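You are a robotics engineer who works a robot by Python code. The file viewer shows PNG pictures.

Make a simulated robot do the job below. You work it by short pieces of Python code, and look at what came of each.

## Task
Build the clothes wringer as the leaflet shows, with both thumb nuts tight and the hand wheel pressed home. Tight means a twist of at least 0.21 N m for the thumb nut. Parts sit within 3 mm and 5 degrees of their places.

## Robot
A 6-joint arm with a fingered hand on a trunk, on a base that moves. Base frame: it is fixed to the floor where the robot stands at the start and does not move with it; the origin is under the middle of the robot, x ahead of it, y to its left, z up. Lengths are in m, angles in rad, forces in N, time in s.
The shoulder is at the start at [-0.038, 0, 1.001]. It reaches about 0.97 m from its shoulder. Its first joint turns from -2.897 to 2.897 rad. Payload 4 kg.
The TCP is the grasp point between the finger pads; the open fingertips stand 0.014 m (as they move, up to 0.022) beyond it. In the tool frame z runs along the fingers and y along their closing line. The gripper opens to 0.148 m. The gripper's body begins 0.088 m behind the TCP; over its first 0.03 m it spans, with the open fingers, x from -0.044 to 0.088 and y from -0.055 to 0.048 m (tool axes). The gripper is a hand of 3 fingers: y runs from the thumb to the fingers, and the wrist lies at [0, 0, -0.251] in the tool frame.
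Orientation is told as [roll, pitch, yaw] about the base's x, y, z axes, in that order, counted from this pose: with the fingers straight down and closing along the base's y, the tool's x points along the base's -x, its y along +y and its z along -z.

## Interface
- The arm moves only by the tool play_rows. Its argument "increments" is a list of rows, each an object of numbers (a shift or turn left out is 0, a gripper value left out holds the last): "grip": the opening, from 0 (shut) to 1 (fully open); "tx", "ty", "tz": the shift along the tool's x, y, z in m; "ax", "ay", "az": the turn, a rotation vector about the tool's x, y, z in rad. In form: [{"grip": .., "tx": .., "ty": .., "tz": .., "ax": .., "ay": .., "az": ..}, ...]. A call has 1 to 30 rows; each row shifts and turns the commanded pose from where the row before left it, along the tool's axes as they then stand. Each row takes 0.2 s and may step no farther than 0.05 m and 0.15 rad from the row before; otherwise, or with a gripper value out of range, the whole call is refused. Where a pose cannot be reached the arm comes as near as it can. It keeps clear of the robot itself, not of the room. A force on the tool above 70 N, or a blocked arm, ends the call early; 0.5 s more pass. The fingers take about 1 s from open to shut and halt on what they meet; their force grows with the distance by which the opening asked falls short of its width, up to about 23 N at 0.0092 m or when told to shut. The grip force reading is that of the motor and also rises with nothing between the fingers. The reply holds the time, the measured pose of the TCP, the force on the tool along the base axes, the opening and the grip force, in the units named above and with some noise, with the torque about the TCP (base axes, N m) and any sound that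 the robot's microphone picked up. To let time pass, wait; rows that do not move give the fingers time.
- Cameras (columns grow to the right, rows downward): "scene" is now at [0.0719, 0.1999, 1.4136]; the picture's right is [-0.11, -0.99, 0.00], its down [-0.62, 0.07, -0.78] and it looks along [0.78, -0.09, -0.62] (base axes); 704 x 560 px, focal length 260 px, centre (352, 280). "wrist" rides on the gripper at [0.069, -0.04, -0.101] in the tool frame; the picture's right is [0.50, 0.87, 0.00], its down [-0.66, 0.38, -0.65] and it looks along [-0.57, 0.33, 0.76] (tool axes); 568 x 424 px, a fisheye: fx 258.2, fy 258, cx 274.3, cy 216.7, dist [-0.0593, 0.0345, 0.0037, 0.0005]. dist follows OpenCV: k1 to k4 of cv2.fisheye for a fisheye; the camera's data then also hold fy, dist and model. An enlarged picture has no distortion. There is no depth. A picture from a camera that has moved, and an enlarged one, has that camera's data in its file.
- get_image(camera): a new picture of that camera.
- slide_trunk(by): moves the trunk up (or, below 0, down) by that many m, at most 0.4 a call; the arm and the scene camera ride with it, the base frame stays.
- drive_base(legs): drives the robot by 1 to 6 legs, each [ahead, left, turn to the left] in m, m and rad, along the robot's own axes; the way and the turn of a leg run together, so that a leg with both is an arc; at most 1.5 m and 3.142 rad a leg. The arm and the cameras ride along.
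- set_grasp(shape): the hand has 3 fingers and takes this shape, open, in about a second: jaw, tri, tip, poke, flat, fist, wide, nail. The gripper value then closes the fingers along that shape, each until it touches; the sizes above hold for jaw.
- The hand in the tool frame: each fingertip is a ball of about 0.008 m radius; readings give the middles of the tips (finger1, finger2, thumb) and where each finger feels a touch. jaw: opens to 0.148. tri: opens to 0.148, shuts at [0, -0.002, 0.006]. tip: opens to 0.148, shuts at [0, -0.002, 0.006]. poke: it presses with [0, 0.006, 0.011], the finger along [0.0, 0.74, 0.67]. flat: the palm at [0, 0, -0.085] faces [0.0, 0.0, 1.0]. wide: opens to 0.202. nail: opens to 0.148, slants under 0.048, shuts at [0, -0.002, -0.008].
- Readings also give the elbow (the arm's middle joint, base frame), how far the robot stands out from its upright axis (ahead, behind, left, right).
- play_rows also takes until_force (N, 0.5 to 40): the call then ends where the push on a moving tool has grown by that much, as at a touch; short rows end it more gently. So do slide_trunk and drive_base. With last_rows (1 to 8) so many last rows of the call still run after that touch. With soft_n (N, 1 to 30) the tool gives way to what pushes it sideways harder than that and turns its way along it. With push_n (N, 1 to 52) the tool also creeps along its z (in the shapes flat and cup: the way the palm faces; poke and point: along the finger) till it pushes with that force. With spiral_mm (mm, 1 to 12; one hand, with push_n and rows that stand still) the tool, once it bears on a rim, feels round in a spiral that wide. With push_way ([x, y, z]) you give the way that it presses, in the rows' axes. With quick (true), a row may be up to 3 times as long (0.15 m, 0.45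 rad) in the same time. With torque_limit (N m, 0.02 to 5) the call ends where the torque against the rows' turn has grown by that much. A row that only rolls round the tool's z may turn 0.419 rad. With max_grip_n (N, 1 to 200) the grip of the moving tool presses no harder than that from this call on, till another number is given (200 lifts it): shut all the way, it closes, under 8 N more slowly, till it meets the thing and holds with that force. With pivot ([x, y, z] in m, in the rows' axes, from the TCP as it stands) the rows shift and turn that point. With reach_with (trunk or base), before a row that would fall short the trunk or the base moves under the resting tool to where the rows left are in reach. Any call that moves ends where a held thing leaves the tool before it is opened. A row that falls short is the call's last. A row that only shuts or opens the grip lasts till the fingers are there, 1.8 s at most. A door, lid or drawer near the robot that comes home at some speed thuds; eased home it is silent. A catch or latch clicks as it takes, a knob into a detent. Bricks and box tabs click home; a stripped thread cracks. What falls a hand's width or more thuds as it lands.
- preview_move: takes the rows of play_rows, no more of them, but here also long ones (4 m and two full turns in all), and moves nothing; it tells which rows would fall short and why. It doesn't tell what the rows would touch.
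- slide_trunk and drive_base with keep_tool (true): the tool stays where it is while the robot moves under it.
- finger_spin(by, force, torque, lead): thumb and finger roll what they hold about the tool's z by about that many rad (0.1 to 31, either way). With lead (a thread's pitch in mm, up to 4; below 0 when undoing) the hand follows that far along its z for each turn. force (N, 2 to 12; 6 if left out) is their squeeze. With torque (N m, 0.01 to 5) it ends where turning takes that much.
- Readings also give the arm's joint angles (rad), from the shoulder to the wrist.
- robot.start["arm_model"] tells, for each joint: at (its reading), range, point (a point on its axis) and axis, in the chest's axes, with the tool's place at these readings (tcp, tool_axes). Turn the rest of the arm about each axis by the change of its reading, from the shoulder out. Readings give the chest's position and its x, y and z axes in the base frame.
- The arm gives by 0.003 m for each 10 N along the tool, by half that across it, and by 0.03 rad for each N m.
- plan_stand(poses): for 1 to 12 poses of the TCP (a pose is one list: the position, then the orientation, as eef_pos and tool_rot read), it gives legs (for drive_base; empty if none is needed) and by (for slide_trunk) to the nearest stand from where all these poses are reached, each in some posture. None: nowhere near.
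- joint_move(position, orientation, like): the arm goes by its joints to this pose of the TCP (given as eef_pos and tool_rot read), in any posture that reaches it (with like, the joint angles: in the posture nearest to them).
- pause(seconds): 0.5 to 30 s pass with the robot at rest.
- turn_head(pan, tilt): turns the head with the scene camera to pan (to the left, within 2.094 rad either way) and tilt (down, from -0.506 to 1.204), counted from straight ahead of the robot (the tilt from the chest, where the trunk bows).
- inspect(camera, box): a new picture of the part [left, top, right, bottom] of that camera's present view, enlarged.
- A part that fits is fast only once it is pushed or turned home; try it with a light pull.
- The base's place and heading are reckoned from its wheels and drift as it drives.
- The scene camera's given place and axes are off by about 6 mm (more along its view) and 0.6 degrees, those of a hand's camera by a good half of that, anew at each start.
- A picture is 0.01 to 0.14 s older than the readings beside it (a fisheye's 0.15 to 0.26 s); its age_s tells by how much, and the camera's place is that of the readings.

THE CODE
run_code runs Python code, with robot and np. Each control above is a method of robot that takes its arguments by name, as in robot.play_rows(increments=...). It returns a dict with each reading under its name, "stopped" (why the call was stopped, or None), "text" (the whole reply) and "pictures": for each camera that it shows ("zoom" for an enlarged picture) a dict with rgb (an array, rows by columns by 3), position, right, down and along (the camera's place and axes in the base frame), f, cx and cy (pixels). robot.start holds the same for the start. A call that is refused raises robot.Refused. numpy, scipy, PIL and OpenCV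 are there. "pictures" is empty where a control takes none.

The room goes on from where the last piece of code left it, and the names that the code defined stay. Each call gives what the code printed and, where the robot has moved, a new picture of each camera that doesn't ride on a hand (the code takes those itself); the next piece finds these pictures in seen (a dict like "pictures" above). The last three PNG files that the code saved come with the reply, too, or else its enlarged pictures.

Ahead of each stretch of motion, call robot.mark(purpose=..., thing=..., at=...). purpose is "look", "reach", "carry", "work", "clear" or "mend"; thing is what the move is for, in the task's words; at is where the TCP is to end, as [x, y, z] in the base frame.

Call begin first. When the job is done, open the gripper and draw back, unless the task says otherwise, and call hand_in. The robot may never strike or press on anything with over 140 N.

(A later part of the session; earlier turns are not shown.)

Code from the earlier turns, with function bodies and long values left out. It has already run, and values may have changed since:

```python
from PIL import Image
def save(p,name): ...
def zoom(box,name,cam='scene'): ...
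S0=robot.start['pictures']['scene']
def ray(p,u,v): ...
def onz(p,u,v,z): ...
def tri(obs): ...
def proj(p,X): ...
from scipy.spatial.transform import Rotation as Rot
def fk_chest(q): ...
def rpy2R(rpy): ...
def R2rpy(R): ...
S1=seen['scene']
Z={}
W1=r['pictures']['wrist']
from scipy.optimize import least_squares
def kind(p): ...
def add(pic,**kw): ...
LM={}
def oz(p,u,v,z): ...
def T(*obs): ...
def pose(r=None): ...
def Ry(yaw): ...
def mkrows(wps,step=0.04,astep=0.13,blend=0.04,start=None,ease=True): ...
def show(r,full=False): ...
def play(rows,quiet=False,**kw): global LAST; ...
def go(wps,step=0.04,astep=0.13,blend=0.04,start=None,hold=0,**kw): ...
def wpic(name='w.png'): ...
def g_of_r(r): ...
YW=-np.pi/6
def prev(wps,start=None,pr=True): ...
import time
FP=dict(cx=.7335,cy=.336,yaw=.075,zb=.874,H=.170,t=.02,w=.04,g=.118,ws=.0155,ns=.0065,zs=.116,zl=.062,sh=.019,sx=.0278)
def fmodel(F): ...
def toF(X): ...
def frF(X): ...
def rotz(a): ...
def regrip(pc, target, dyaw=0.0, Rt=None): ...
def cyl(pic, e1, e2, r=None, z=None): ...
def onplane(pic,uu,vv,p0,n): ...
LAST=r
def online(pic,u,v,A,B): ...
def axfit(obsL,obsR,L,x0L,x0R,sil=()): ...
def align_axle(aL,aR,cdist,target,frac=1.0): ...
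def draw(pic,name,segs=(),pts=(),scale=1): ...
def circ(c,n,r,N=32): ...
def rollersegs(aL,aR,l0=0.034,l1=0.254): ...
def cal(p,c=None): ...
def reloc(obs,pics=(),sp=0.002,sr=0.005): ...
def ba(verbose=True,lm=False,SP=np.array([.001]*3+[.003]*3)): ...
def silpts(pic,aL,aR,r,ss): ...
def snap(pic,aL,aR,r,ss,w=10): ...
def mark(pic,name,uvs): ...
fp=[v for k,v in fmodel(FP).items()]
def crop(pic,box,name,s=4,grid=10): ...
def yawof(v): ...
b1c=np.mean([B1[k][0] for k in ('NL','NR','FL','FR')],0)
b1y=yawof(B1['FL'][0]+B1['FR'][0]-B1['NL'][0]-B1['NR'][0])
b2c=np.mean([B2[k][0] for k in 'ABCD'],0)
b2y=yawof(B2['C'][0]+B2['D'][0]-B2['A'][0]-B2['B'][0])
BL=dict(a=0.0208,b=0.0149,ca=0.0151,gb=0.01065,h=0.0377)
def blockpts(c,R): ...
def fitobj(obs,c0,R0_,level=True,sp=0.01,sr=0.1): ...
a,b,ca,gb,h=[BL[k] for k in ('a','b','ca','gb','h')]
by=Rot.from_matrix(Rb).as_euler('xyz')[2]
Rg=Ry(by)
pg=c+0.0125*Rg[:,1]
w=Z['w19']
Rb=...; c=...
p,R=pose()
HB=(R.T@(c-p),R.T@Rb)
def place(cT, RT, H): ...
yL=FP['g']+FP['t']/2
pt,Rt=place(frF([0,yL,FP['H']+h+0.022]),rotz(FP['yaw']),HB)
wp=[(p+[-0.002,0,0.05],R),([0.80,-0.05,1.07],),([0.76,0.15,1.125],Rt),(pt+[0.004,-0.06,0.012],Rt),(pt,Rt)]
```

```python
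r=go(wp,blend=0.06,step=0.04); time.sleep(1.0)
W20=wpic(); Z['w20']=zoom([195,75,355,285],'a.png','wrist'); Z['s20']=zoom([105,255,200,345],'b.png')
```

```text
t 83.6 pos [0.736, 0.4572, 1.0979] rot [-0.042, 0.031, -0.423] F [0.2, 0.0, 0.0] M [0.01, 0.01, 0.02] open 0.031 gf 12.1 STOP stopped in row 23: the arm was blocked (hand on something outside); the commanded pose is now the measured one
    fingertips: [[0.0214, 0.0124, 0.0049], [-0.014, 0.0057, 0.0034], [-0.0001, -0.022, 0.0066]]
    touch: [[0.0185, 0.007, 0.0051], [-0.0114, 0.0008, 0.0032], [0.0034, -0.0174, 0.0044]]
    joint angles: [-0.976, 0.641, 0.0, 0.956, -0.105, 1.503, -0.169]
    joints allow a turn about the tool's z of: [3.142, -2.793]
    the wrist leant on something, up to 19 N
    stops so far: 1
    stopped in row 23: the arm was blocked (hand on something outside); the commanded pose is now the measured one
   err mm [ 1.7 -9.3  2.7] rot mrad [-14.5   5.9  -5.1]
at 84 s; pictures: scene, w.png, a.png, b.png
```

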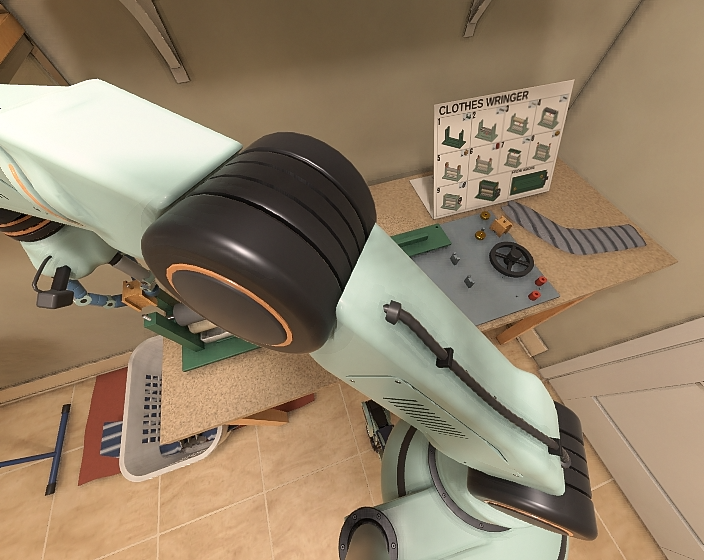

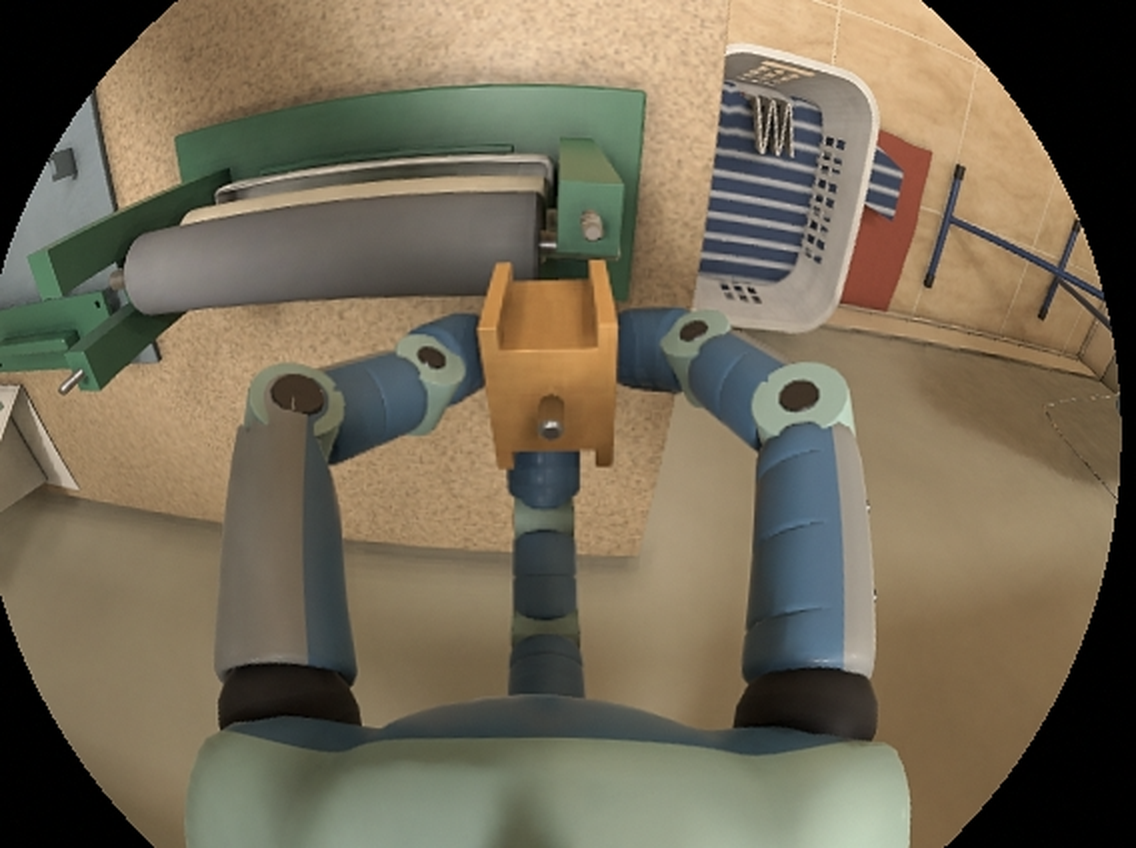

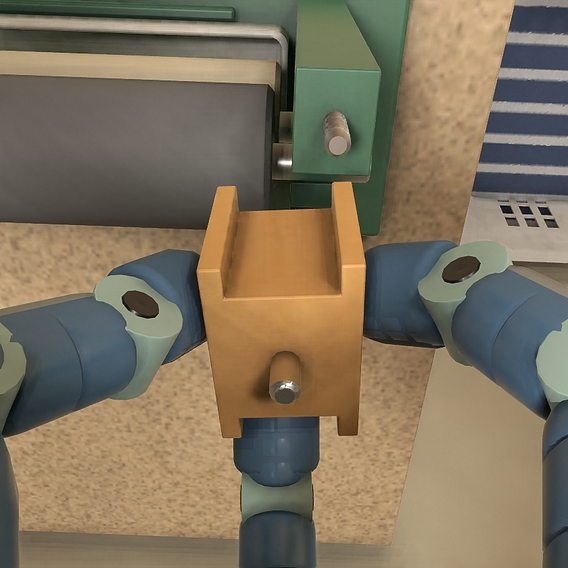

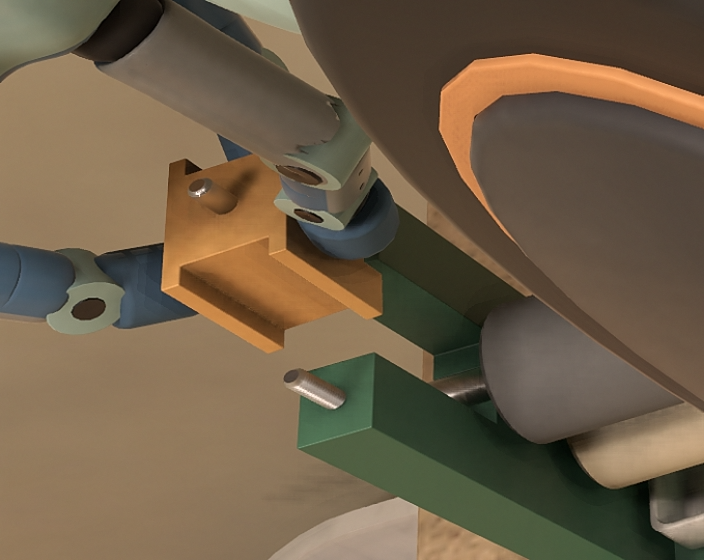

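```python
k1=crop(S0,(100,60,240,160),'a.png',6); k2=crop(S1,(0,0,110,110),'b.png',7); k3=crop(W1,(440,330,568,424),'c.png',6)
print(LAST['text'])
```

```text
time: 83.6
eef_pos: [0.736, 0.4572, 1.0979]
tool_rot: [-0.042, 0.031, -0.423]
contact_force: [0.2, 0.0, 0.0]
moment: [0.01, 0.01, 0.02]
opening: 0.031
grasp_force: 12.1
shape: jaw
fingertips: [[0.0214, 0.0124, 0.0049], [-0.014, 0.0057, 0.0034], [-0.0001, -0.022, 0.0066]]
touch: [[0.0185, 0.007, 0.0051], [-0.0114, 0.0008, 0.0032], [0.0034, -0.0174, 0.0044]]
joint angles: [-0.976, 0.641, 0.0, 0.956, -0.105, 1.503, -0.169]
elbow: [0.5489, 0.1764, 1.3465]
joints allow a turn about the tool's z of: [3.142, -2.793]
the wrist leant on something, up to 19 N
trunk travel left (down, up): [-0.249, 0.068]
robot x, y, heading: [0.396, -0.0331, -0.004]
stands out: [0.404, 0.293, 0.552, 0.26]
chest position: [0.3351, -0.0348, 1.1017]
chest axes: [[0.988, -0.0041, -0.1546], [0.0042, 1.0, 0.0003], [0.1546, -0.0009, 0.988]]
head pan, tilt: [-0.251, 1.051]
stops so far: 1
stopped in row 23: the arm was blocked (hand on something outside); the commanded pose is now the measured one
at 84 s; pictures: a.png, b.png, c.png
```

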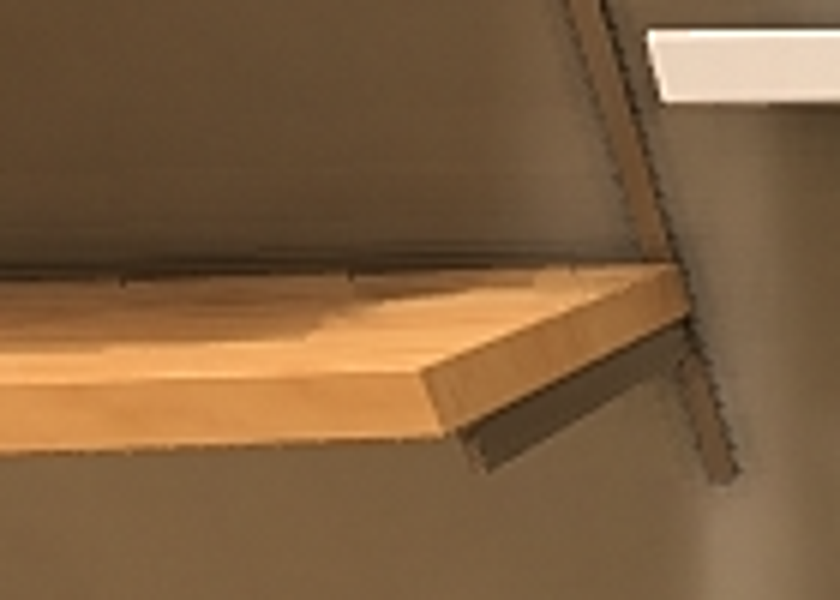

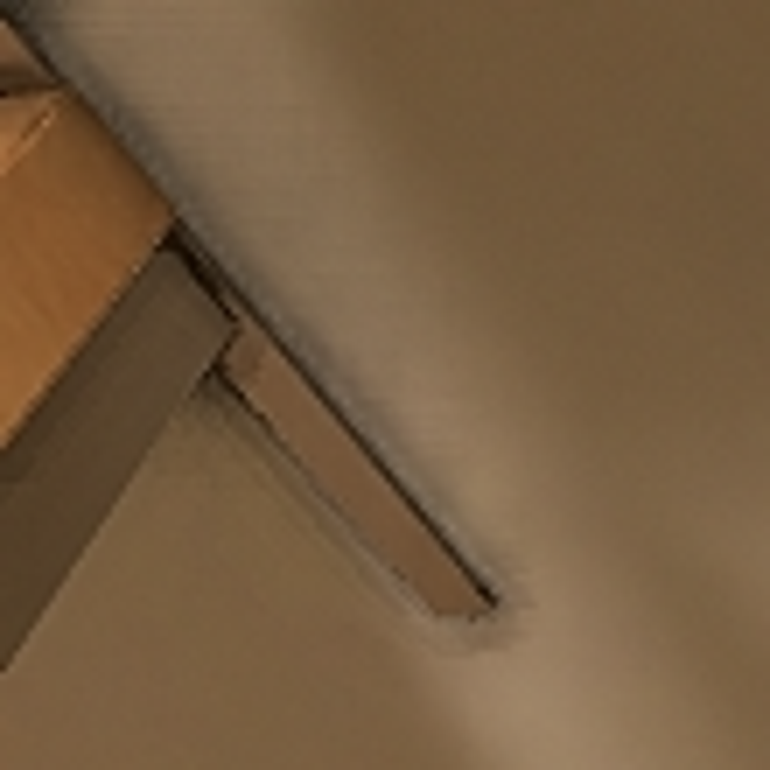

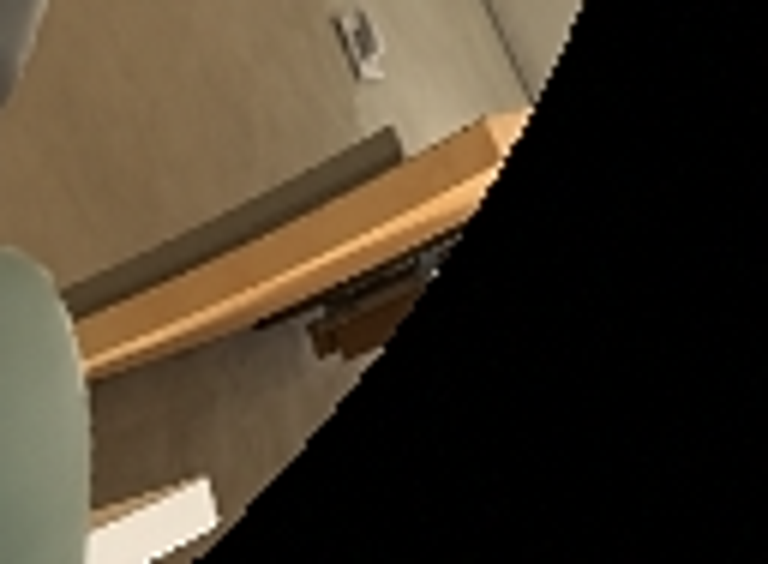

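```python
for nm,o in dict(near_top=[k1(422,371),k3(499,160)],near_bot=[k1(444,434),k3(486,116)],far_top=[k1(676,263),k2(70,92)],far_bot=[k1(690,317),k2(177,217)],rail=[k1(738,475),k2(497,605)],brk=[k1(487,473),k3(391,126)],white=[k1(647,30),k3(217,523)],whiteb=[k1(662,102),k3(207,477)]).items(): print(nm,T(*o))
def armpts(r):
    p,R,pts=fk_chest(r['joint angles']); C=np.array(r['chest axes']).T; c0=np.array(r['chest position']); return [(C@x+c0).round(3) for x in pts+[p]]
print(armpts(LAST))
```

```text
near_top (array([0.7447686 , 0.50564726, 1.33426641]), [0.001, 0.001])
near_bot (array([0.74252803, 0.50534046, 1.3151726 ]), [0.0013, 0.0013])
far_top (array([1.12826957, 0.53317181, 1.33551556]), [0.0019, 0.0019])
far_bot (array([1.13896663, 0.53791328, 1.31098564]), [0.0009, 0.0009])
rail (array([1.12677267, 0.53210971, 1.23505066]), [0.0014, 0.0014])
brk (array([0.78404   , 0.51457905, 1.29657873]), [0.0006, 0.0006])
white (array([0.88900413, 0.44357807, 1.42693974]), [0.0013, 0.0013])
whiteb (array([0.88867476, 0.44519263, 1.40616569]), [0.0004, 0.0004])
[array([ 0.339, -0.035,  0.932]), array([ 0.365, -0.035,  1.097]), array([0.416, 0.02 , 1.18 ]), array([0.549, 0.175, 1.349]), array([0.617, 0.267, 1.374]), array([0.747, 0.461, 1.348]), array([0.744, 0.459, 1.278]), array([0.735, 0.455, 1.097])]
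at 84 s; pictures: none, as the robot has not moved
```

```python
def blockfit(w,uv,c0,R0_,extra=()):
    M=[(-a,-b,0),(-a,b,0),(a,b,0),(a,-b,0),(-a,-b,-h),(-a,b,-h),(-ca,-gb,0),(-ca,gb,0)]
    return fitobj([(m,w,*q) for m,q in zip(M,uv) if q]+list(extra),c0,R0_,level=False,sr=0.3)
p,R=pose()
c,Rb=blockfit(Z['w20'],[(197,270),(365,263),(357,434),(223,437),(217,186),(351,182),(222,297),(342,292)],p+R@HB[0],R@HB[1])
HB=(R.T@(c-p),R.T@Rb); print(HB[0])
pt,Rt=place(frF([0,-yL,FP['H']+h+0.022]),rotz(FP['yaw']+np.pi),HB); print(pt,R2rpy(Rt))
robot.mark(purpose='mend',thing='bearing block (away from the shelf, to the right slot)',at=pt.tolist())
y0=LAST['tool_rot'][2]
wp=[(p+[-0.003,-0.035,0.008],rpy2R([0,0,y0-0.2])),([0.74,0.33,1.115],rpy2R([0,0,y0-1.5])),(pt+[0,0.02,0.012],rotz(0.3)@Rt),(pt,Rt)]
prev(wp)
r=go(wp,blend=0.02,step=0.04,astep=0.135); time.sleep(1.0)
W21=wpic(); Z['w21']=zoom([195,75,355,285],'a.png','wrist'); Z['s21']=zoom([245,205,325,300],'b.png')
```

```text
fit [0.7289 0.4558 1.1024] [-0.0045  0.0429  0.1465] sd [0.2 0.1 0.4 4.8 4.4 3.9] res [-0.6 -0.6  0.4  0.5  0.6  0.2 -0.4  0.2  0.2  0.6 -0.4 -0.9  1.8 -0.5
 -1.4  0.6]
[ 0.00607931 -0.00438929 -0.00411175]
[0.73853734 0.20863338 1.097485  ] [-0.01505634 -0.00274022  2.64302016]
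every row is in reach
t 89.0 pos [0.7386, 0.2067, 1.0969] rot [-0.014, -0.003, 2.64] F [0.6, 0.7, 0.0] M [0.01, -0.01, -0.01] open 0.033 gf 11.6  
    fingertips: [[0.0214, 0.0124, 0.0049], [-0.0138, 0.007, 0.0029], [-0.0004, -0.0221, 0.0047]]
    touch: [[0.0189, 0.0078, 0.0054], [-0.0127, 0.0016, 0.0033], [0.0025, -0.0174, 0.0053]]
    joint angles: [-0.63, 0.072, 0.0, 1.801, -0.089, 1.134, 2.728]
    joints allow a turn about the tool's z of: [0.175, -5.585]
    stops so far: 1
   err mm [ 0.1 -1.9 -0.6] rot mrad [-0.8  0.7 -3. ]
at 89 s; pictures: scene, w.png, a.png, b.png
```

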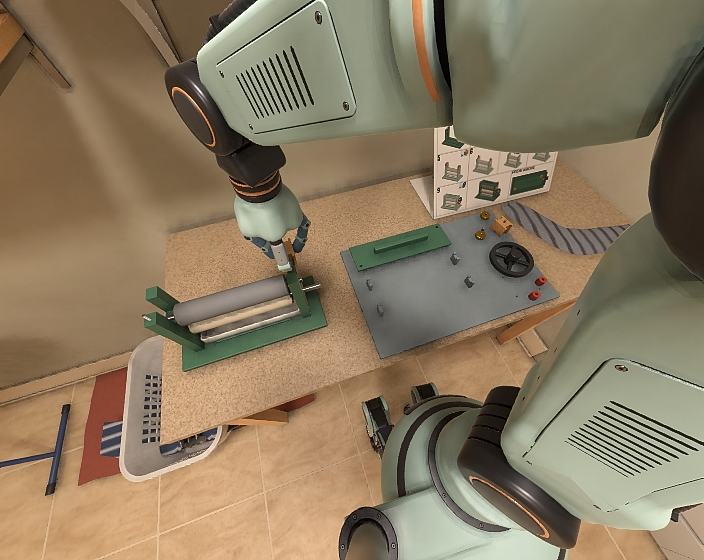

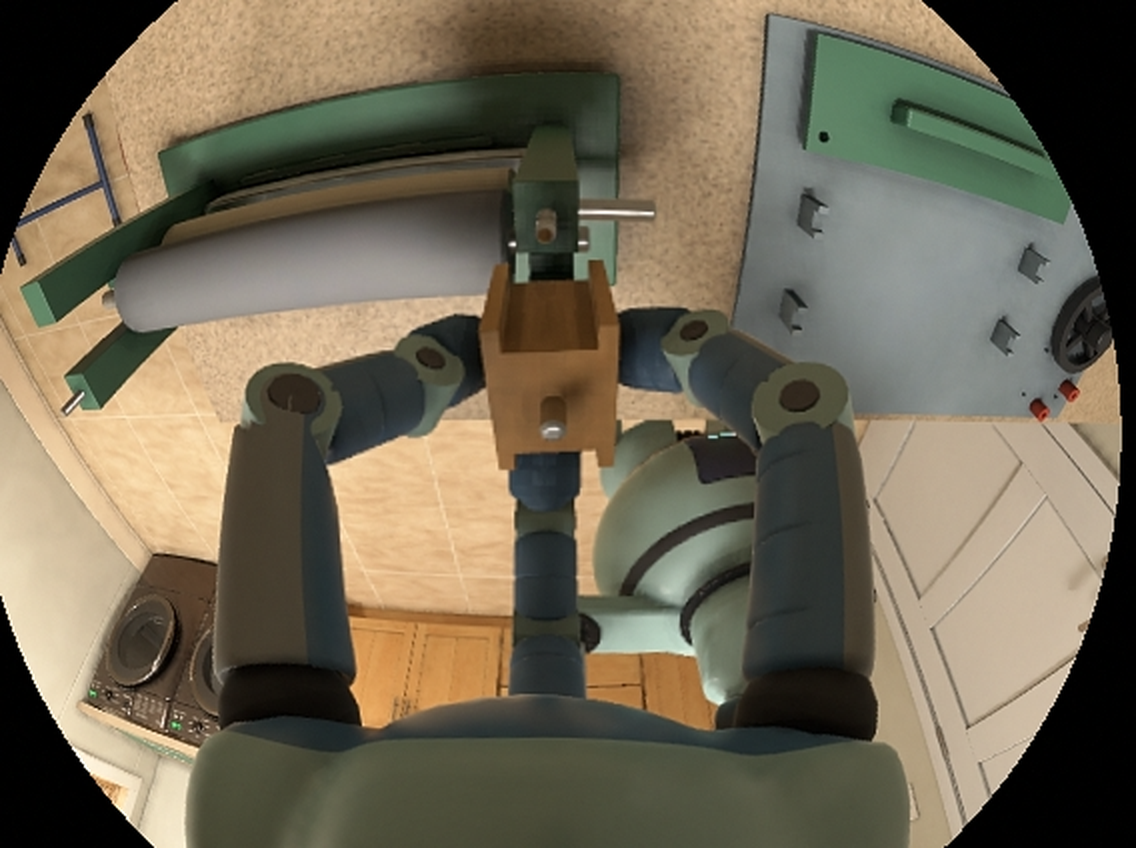

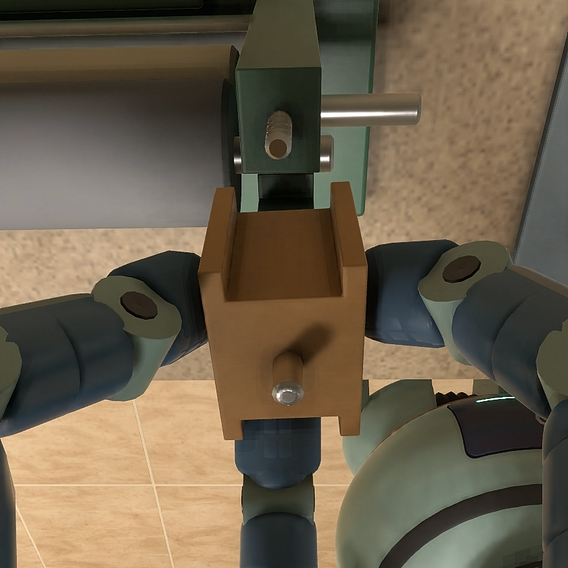

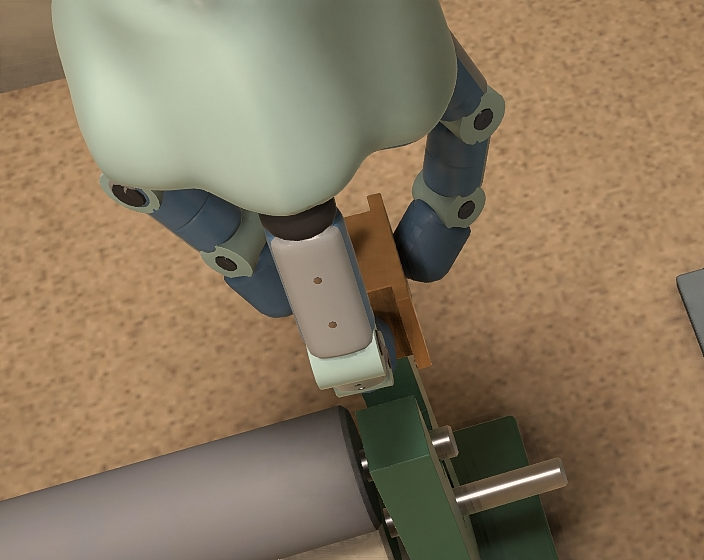

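```python
def bright(pic,name,g=0.65):
    Image.fromarray((255*(pic['rgb']/255.)**g).astype(np.uint8)).save(name)
Z['w21a']=zoom([228,55,328,185],'a.png','wrist'); Z['w21b']=zoom([228,145,328,245],'b.png','wrist'); Z['w21c']=zoom([25,125,110,215],'c.png','wrist')
for k,n in (('w21a','a.png'),('w21b','b.png'),('w21c','c.png')): bright(Z[k],n)
print(proj(cal(Z['w21a']),[LM[k] for k in ('RB_if','RB_of','RB_ib','RB_ob','studR','footRob')]))
print(proj(cal(Z['w21c']),[LM[k] for k in ('LB_if','LB_ib','L_ib','L_if','studL')]))
```

```text
[[200.64201693 344.03387869]
 [313.68248745 339.10402589]
 [185.31635649 188.57266951]
 [311.08706966 182.07283445]
 [249.04676975 302.59692295]
 [300.33476021  48.96120059]]
[[ 83.89484355 278.7482646 ]
 [-23.66550775 177.94756941]
 [197.01950888 384.76358317]
 [268.16445758 451.43741049]
 [139.38727304 457.74122482]]
at 89 s; pictures: a.png, b.png, c.png
```

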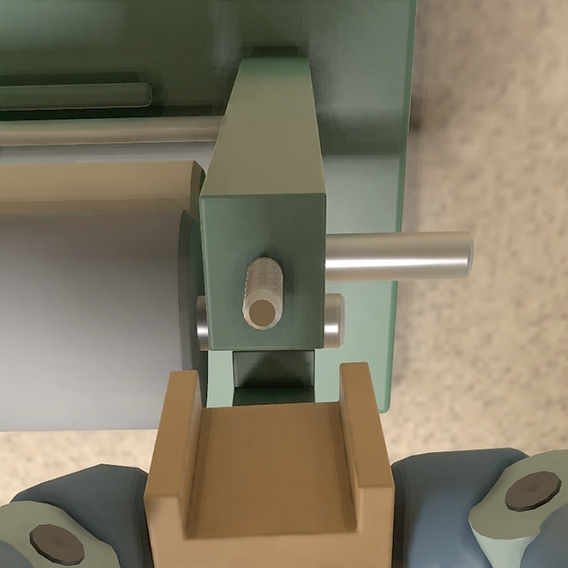

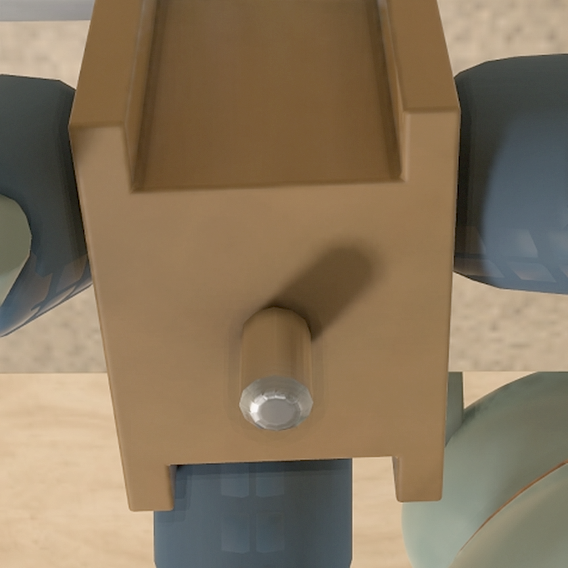

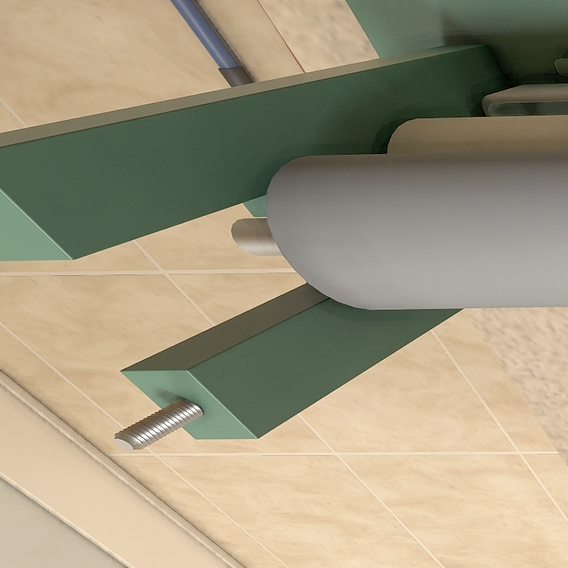

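```python
LM['footRib']=frF([FP['w'],-FP['g'],0])
wa,wb,wc=Z['w21a'],Z['w21b'],Z['w21c']
D=reloc([('RB_if',wa,210,350),('RB_of',wa,323,348),('RB_ib',wa,200,195),('RB_ob',wa,326,193),('studR',wa,261,313),('footRob',wa,309,57),('footRib',wa,242,58),('LB_if',wc,73,260),('L_ib',wc,187,370),('L_if',wc,258,438),('L_ob',wc,121,371) if 'L_ob' in LM else (frF([-FP['ws'],FP['g']+FP['t'],FP['H']]),wc,121,371),('studL',wc,124,444)],[wb],sp=0.003,sr=0.02)
p,R=pose()
c,Rb=blockfit(wb,[(68,127),(460,109),(442,500),(128,511),None,None,(130,191),(405,181)],p+R@HB[0],R@HB[1],
  extra=[((-a,-b,-h),wa,170,371),((-a,b,-h),wa,368,363),((-a,-gb,-h),wa,197,371),((-a,gb,-h),wa,340,364),((-ca,-gb,-h),wa,202,407),((-ca,gb,-h),wa,340,402),((ca,-gb,0),wb,170,464),((ca,gb,0),wb,397,455)])
def brep(c,Rb):
    Rf=rotz(-FP['yaw'])@Rb; print('top',toF(c).round(4),'bottom',toF(c-Rb[:,2]*h).round(4),'rpy',Rot.from_matrix(Rf).as_euler('xyz').round(4),'slot y',round(yL,4))
brep(c,Rb)
draw(Z['s21'],'a.png',blockpts(c,Rb),fp)
```

```text
reloc [ -2.8  -0.8  -0.8   1.4  14.6 -19.3] [ 0.2  0.3 -0.2  0.2 -0.2  1.1 -1.   0.1  0.8 -1.6 -0.6 -0.6  1.6  0.3
  0.1  0.3 -0.6  0.1 -0.6  1.  -0.9 -0.   1.5 -1. ]
fit [0.7464 0.2074 1.102 ] [-0.0181  0.0114 -3.0469] sd [0.1 0.  0.1 1.9 1.8 1.5] res [ 0.9  1.  -0.2  1.8 -1.  -0.2  1.9 -0.3  2.5 -1.7 -2.6 -3.1  0.2  0.8
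 -0.1 -0.8  1.2 -0.5 -0.5 -0.4 -0.1 -0.6 -0.6 -2.1 -1.6  2.1  0.2  2.9]
top [ 0.0003 -0.1309  0.2323] bottom [ 0.0007 -0.1302  0.1946] rpy [-0.0181  0.0114 -3.1176] slot y 0.1287
at 89 s; pictures: a.png
```

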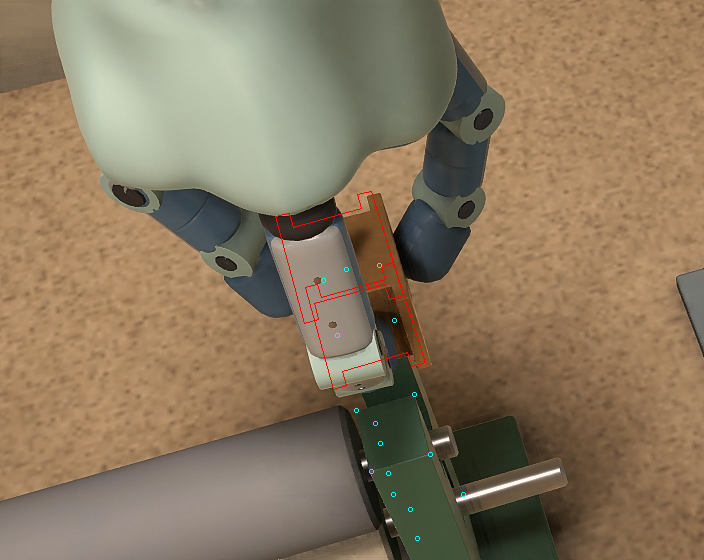

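```python
def corr(c,Rb,cT,RT,fr=1.0):
    # move the hand so that the held thing (c,Rb as seen) comes to (cT,RT)
    p,R=pose(); dR=Rot.from_rotvec(Rot.from_matrix(RT@Rb.T).as_rotvec()*fr).as_matrix()
    return np.array(cT)+dR@(p-c),dR@R
robot.mark(purpose='carry',thing='bearing block',at=[0.7385,0.209,1.058])
RT=rotz(FP['yaw']+np.pi)
pt,Rt=corr(c,Rb,frF([0,-yL+0.0003,FP['H']+h+0.003]),RT,0.75)
p,R=pose()
r=go([(p*0.6+pt*0.4+[0.6*(pt[0]-p[0]),0.6*(pt[1]-p[1]),0],Rt),(pt,Rt)],step=0.008,blend=0); time.sleep(1.0)
Z['w22a']=zoom([228,75,328,205],'a.png','wrist'); Z['w22b']=zoom([228,145,328,245],'b.png','wrist'); Z['s22']=zoom([262,228,322,298],'c.png')
for k,n in (('w22a','a.png'),('w22b','b.png'),('s22','c.png')): bright(Z[k],n)
```

```text
t 90.2 pos [0.7379, 0.2087, 1.0774] rot [0.001, -0.001, 2.625] F [-1.5, 0.1, -1.1] M [-0.02, 0.0, 0.01] open 0.033 gf 11.6  
    fingertips: [[0.0214, 0.0124, 0.0049], [-0.0138, 0.007, 0.0029], [-0.0004, -0.0221, 0.0047]]
    touch: [[0.0186, 0.008, 0.005], [-0.0121, 0.0022, 0.0027], [0.0027, -0.0174, 0.0049]]
    joint angles: [-0.637, 0.099, 0.0, 1.827, -0.103, 1.093, 2.761]
    joints allow a turn about the tool's z of: [0.175, -5.76]
    stops so far: 1
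   err mm [-0.2 -0.5 -0.3] rot mrad [ 0.2 -1.8  3.1]
at 90 s; pictures: scene, a.png, b.png, c.png
```

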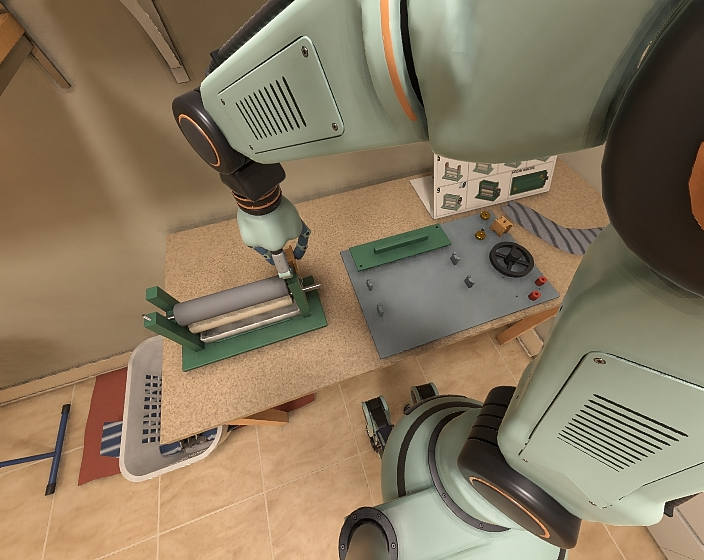

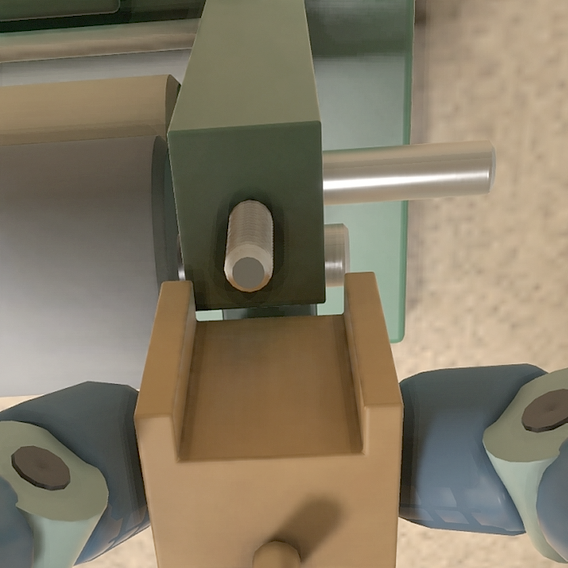

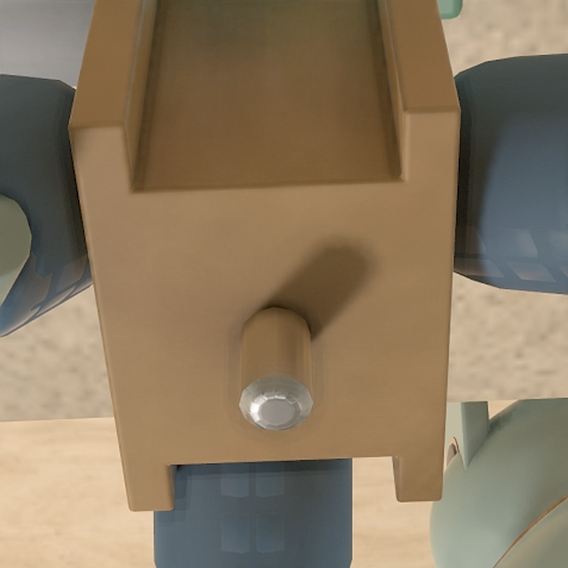

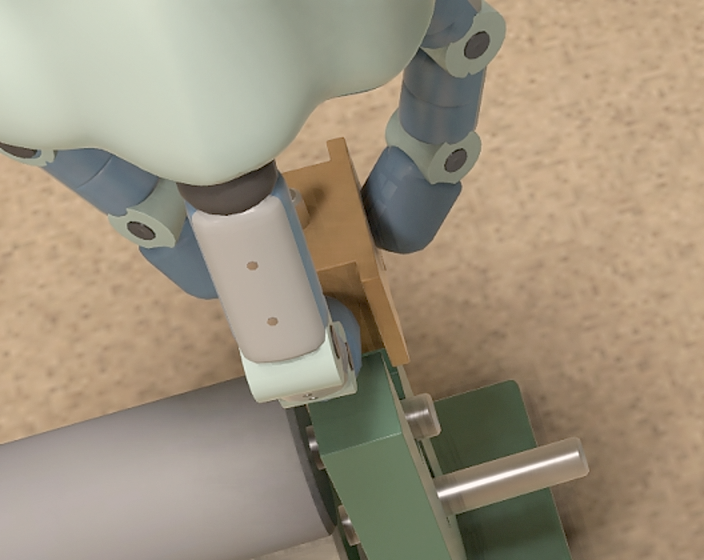

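```python
Z['w22c']=zoom([18,135,105,228],'c.png','wrist'); bright(Z['w22c'],'c.png')
Z['w22d']=zoom([228,45,328,175],'b.png','wrist'); bright(Z['w22d'],'b.png')
```

```text
at 90 s; pictures: c.png, b.png
```

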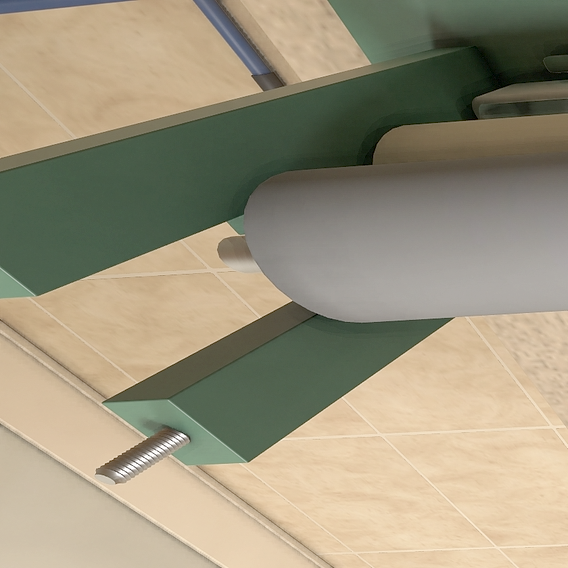

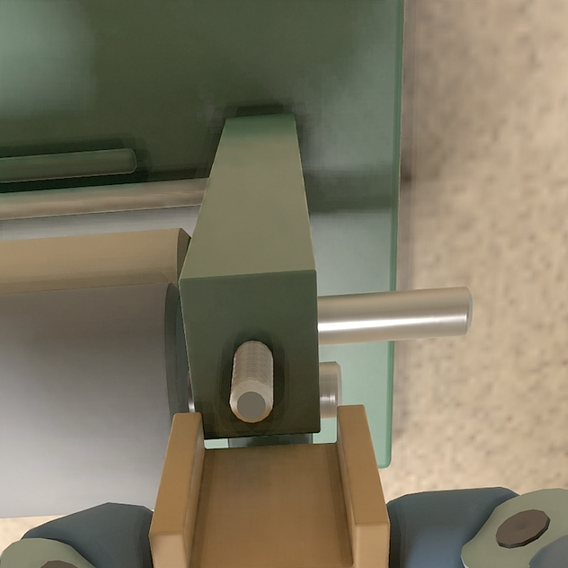

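```python
wa,wb,wc,wd=Z['w22a'],Z['w22b'],Z['w22c'],Z['w22d']
LM['L_ob']=frF([-FP['ws'],FP['g']+FP['t'],FP['H']])
D=reloc([('RB_of',wa,326,302),('RB_ib',wa,168,131),('RB_ob',wa,321,121),('studR',wa,248,271),('footRob',wd,294,112),('footRib',wd,225,118),('LB_if',wc,35,295),('L_ib',wc,170,398),('L_if',wc,247,462),('L_ob',wc,102,403),('studL',wc,105,479)],[wb],sp=0.003,sr=0.02)
p,R=pose()
c,Rb=blockfit(wb,[(68,127),(460,109),(442,500),(128,511),None,None,(130,191),(405,181)],p+R@HB[0],R@HB[1],
  extra=[((-a,-b,-h),wa,163,282),((-a,b,-h),wa,374,272),((-a,-gb,-h),wa,192,281),((-a,gb,-h),wa,345,273),((-ca,-gb,-h),wa,196,321),((-ca,gb,-h),wa,343,315),((ca,-gb,0),wb,170,464),((ca,gb,0),wb,397,455)])
brep(c,Rb)
```

```text
reloc [ 0.1 -1.  -1.4  0.3  1.6 -1.3] [-1.   0.2  0.8  0.5 -1.  -0.2  0.9 -0.7 -0.8  0.2  2.2 -0.5  1.2  1.3
 -3.2  1.   0.4  0.4 -1.1 -0.5  1.9 -1.4]
fit [0.7459 0.2079 1.0817] [-0.0032  0.0047 -3.0869] sd [0.1 0.  0.1 1.8 1.7 1.5] res [ 1.   1.  -0.4  1.7 -1.  -0.3  2.  -0.3  2.5 -1.6 -2.7 -3.2 -0.8  0.4
  0.4  0.   0.3 -0.  -1.1  0.5  0.3 -1.5  0.8 -2.5 -1.6  2.1  0.2  2.8]
top [-1.000e-04 -1.303e-01  2.120e-01] bottom [ 1.000e-04 -1.302e-01  1.743e-01] rpy [-0.0032  0.0047  3.1257] slot y 0.1287
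at 90 s; pictures: none, as the robot has not moved
```

```python
p,R=pose()
pt=p+rotz(FP['yaw'])@np.array([0,0.0015,0.0008]); Rt=rotz(0.012)@R
r=go([(pt,Rt)],hold=2)
Z['w23a']=zoom([228,75,328,205],'a.png','wrist'); Z['s23']=zoom([262,228,322,298],'c.png')
for k,n in (('w23a','a.png'),('s23','c.png')): bright(Z[k],n)
```

```text
t 90.9 pos [0.738, 0.2117, 1.0782] rot [0.0, 0.0, 2.633] F [-0.2, -0.4, 0.3] M [-0.01, -0.01, 0.01] open 0.033 gf 11.2  
    mean force: [-0.17, -0.24, -0.27]
    fingertips: [[0.0214, 0.0124, 0.0049], [-0.0138, 0.007, 0.0029], [-0.0004, -0.0221, 0.0047]]
    touch: [[0.0192, 0.0072, 0.0052], [-0.0125, 0.0017, 0.0032], [0.0028, -0.0175, 0.005]]
    joint angles: [-0.641, 0.101, 0.0, 1.82, -0.103, 1.098, 2.754]
    joints allow a turn about the tool's z of: [0.175, -5.76]
    stops so far: 1
   err mm [0.2 1.5 0. ] rot mrad [ 0.4 -1.4 -4. ]
at 91 s; pictures: scene, a.png, c.png
```

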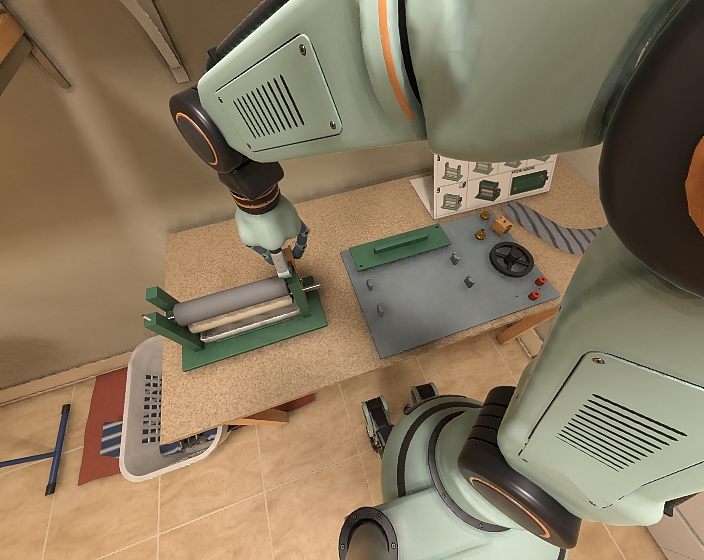

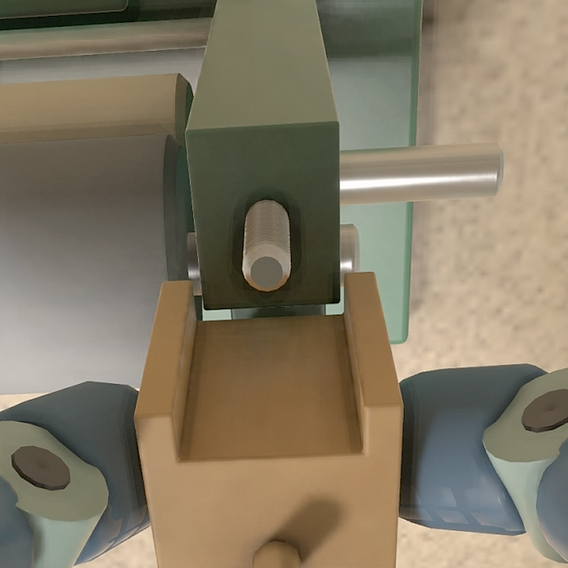

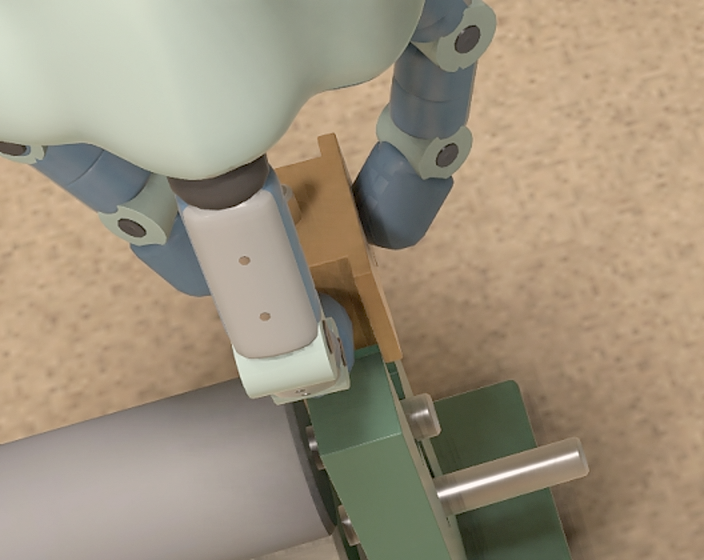

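```python
p,R=pose()
d=rotz(FP['yaw'])@np.array([0,-0.0005,0])
r=go([(p+d+[0,0,-0.002],R),(p+d+[0,0,-0.020],R)],step=0.003,blend=0,until_force=3,hold=2)
Z['w24a']=zoom([228,75,328,205],'a.png','wrist'); Z['s24']=zoom([262,228,322,298],'c.png')
for k,n in (('w24a','a.png'),('s24','c.png')): bright(Z[k],n)
```

```text
t 93.1 pos [0.7377, 0.2116, 1.0595] rot [0.0, -0.002, 2.633] F [0.1, 0.0, 2.5] M [0.02, 0.05, -0.02] open 0.0326 gf 12.0  
    mean force: [-0.55, 0.37, 1.71]
    fingertips: [[0.0214, 0.0124, 0.0049], [-0.013, 0.0077, 0.0032], [-0.0004, -0.0221, 0.0047]]
    touch: [[0.019, 0.007, 0.0046], [-0.0099, 0.006, 0.0088], [0.0031, -0.018, 0.0044]]
    joint angles: [-0.635, 0.12, 0.0, 1.852, -0.105, 1.045, 2.756]
    joints allow a turn about the tool's z of: [0.175, -5.76]
    stops so far: 1
   err mm [-0.3  0.4  1.3] rot mrad [1.  1.7 0. ]
at 93 s; pictures: scene, a.png, c.png
```

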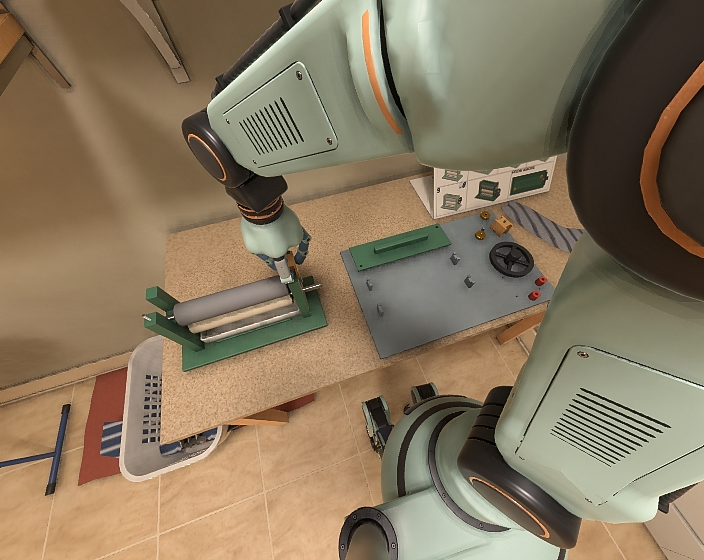

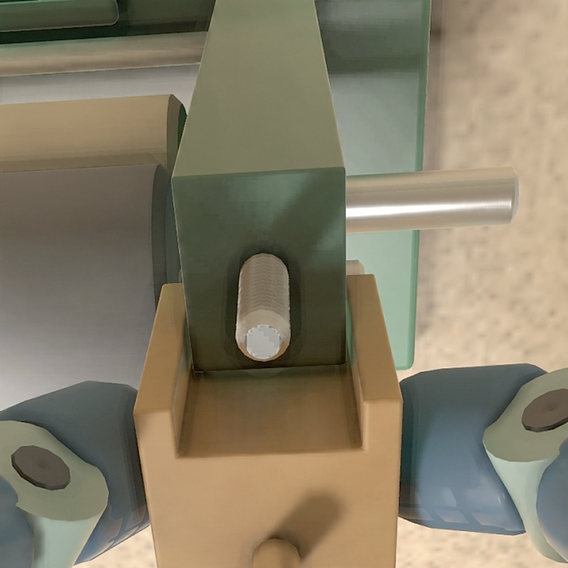

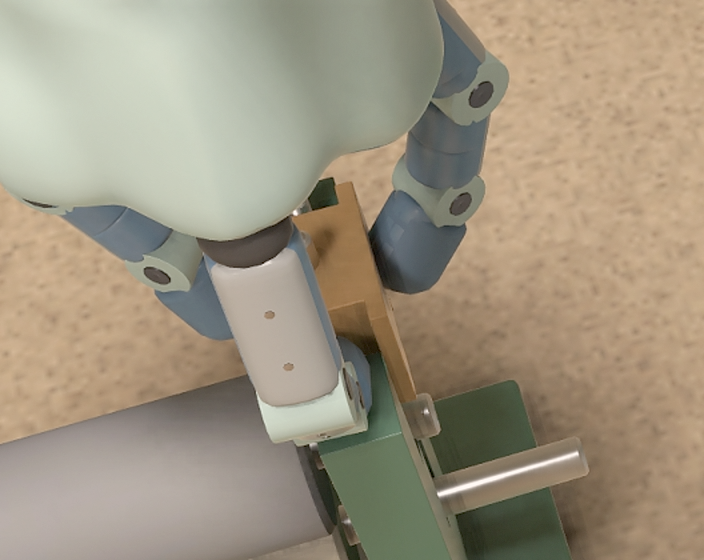

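```python
p,R=pose()
robot.mark(purpose='clear',thing='bearing block',at=[float(p[0]),float(p[1]),1.10])
r=play([{'tz':-0.0015,'grip':0.22},{'grip':0.33},{},{}],max_grip_n=200)
Z['w25a']=zoom([218,75,338,225],'a.png','wrist'); Z['s25']=zoom([262,228,332,308],'c.png')
for k,n in (('w25a','a.png'),('s25','c.png')): bright(Z[k],n)
```

```text
t 94.8 pos [0.7389, 0.2102, 1.062] rot [0.0, -0.004, 2.633] F [2.6, 1.4, 8.2] M [-0.01, 0.18, -0.01] open 0.0505 gf 0.0  
    mean force: [2.44, 0.2, 6.15]
    fingertips: [[0.0278, 0.0162, 0.0057], [-0.029, 0.0165, 0.0049], [0.0002, -0.0313, 0.006]]
    touch: [-, [-0.0275, 0.0159, 0.0139], -]
    joint angles: [-0.634, 0.12, 0.0, 1.845, -0.101, 1.054, 2.752]
    joints allow a turn about the tool's z of: [0.175, -5.76]
    stops so far: 1
at 95 s; pictures: scene, a.png, c.png
```

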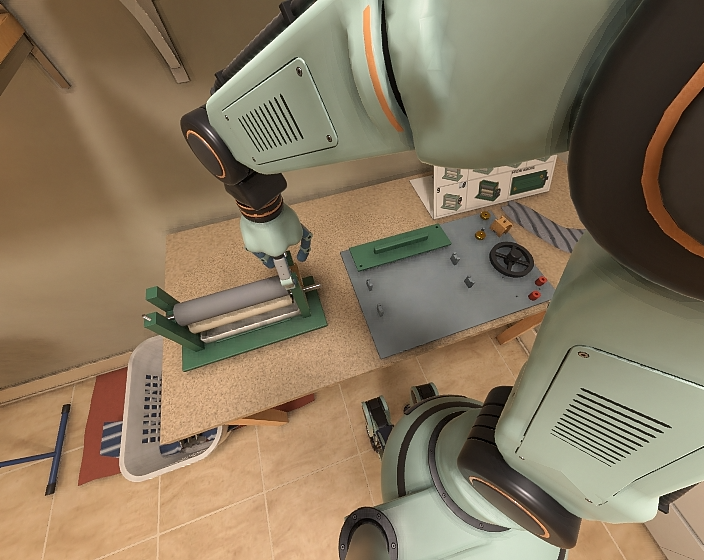

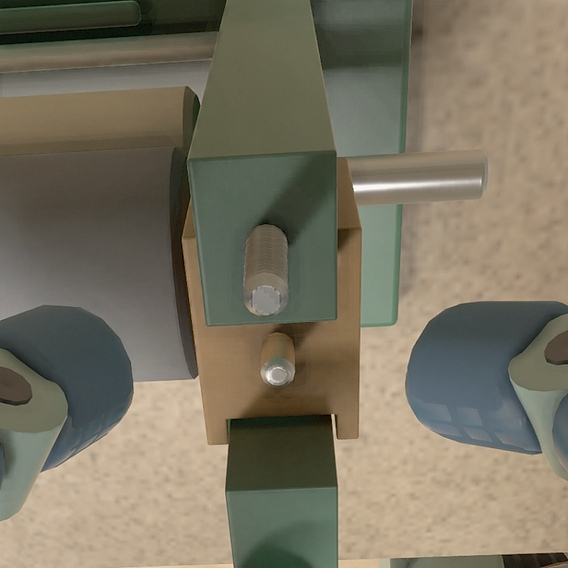

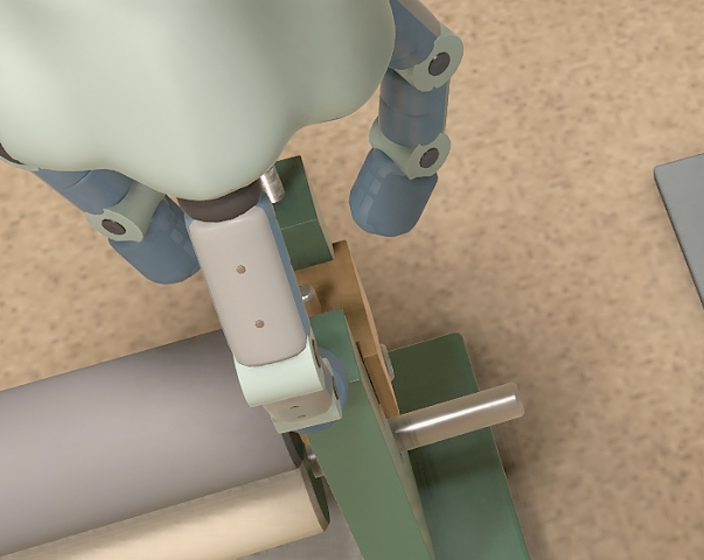

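```python
w=Z['w25a']
D=reloc([('RB_if',w,205,325),('RB_of',w,337,321),('RB_ib',w,187,158),('RB_ob',w,336,151),('studR',w,266,300),('R_ib',w,226,491),('R_ob',w,337,486)])
c,Rb=fitobj([((-a,-b,0),w,183,236),((-a,b,0),w,361,227),((a,b,0),w,358,438),((a,-b,0),w,208,444),((0,0,0.0086),w,278,375)],frF([0,-yL,0.15]),rotz(FP['yaw']+np.pi)); brep(c,Rb)
def lean(ux,uy):
    u=np.array([ux,uy,1.]);u/=np.linalg.norm(u); ax=np.cross([0,0,1],u); return Rot.from_rotvec(ax/np.linalg.norm(ax)*np.arccos(u[2])).as_matrix()
RL=lean(-0.17,-0.09)@Ry(YW)   # hand against an upright block with yaw 0
Rg=rotz(b2y)@RL
def blockgrasp(c,yaw):
    return c+rotz(yaw)@np.array([0.002,-0.0005,-0.0035])
pg=blockgrasp(b2c,b2y); print(pg,R2rpy(Rg))
p,R=pose()
wp=[(p+[0,0,0.04],R,0.34),([0.75,0.08,1.11],Ry(2.633+0.9),0.35),([0.78,-0.15,1.08],Ry(2.633+2.1),0.36),([pg[0]-0.015,pg[1]+0.02,1.0],Rg,0.36),(pg+[0,0,0.04],Rg,0.36)]
prev(wp)
robot.mark(purpose='reach',thing='second bearing block',at=pg.tolist())
r=go(wp,blend=0.03,step=0.042,astep=0.135,hold=2)
W26=wpic(); Z['w26']=zoom([215,95,335,215],'a.png','wrist'); bright(Z['w26'],'a.png')
```

```text
reloc [-0.6 -3.5  1.8 -3.4  1.4 -2.9] [ 1.7  1.4 -0.7 -0.9  0.5  0.7 -0.3 -0.8 -0.5 -0.9 -0.6  0.1 -0.1  0.5]
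fit [0.7466 0.2093 1.0213] [ 1.0000e-04  4.0000e-04 -3.0728e+00] sd [0.3 0.1 0.5 2.  2.  3.6] res [-1.2  1.5  1.4  1.2  0.4  0.5 -0.5  0.8 -0.2 -4.1]
top [ 0.0007 -0.129   0.1516] bottom [ 0.0007 -0.129   0.1139] rpy [1.0000e-04 4.0000e-04 3.1397e+00] slot y 0.1287
[ 0.83617573 -0.39557939  0.89858644] [ 0.16152278 -0.10055344 -0.27229371]
every row is in reach
t 101.4 pos [0.838, -0.3944, 0.9389] rot [0.16, -0.098, -0.273] F [-0.3, 0.5, 0.2] M [0.02, 0.01, 0.0] open 0.052 gf 0.1  
    mean force: [-0.09, -0.13, -0.33]
    fingertips: [[0.03, 0.018, 0.0055], [-0.0286, 0.017, 0.0062], [-0.0001, -0.0346, 0.0065]]
    joint angles: [0.749, 0.628, 0.0, 1.426, 0.356, 0.99, -2.253]
    joints allow a turn about the tool's z of: [5.236, -0.698]
    stops so far: 1
   err mm [1.8 1.2 0.3] rot mrad [-0.8  2.9 -0.9]
at 101 s; pictures: scene, w.png, a.png
```

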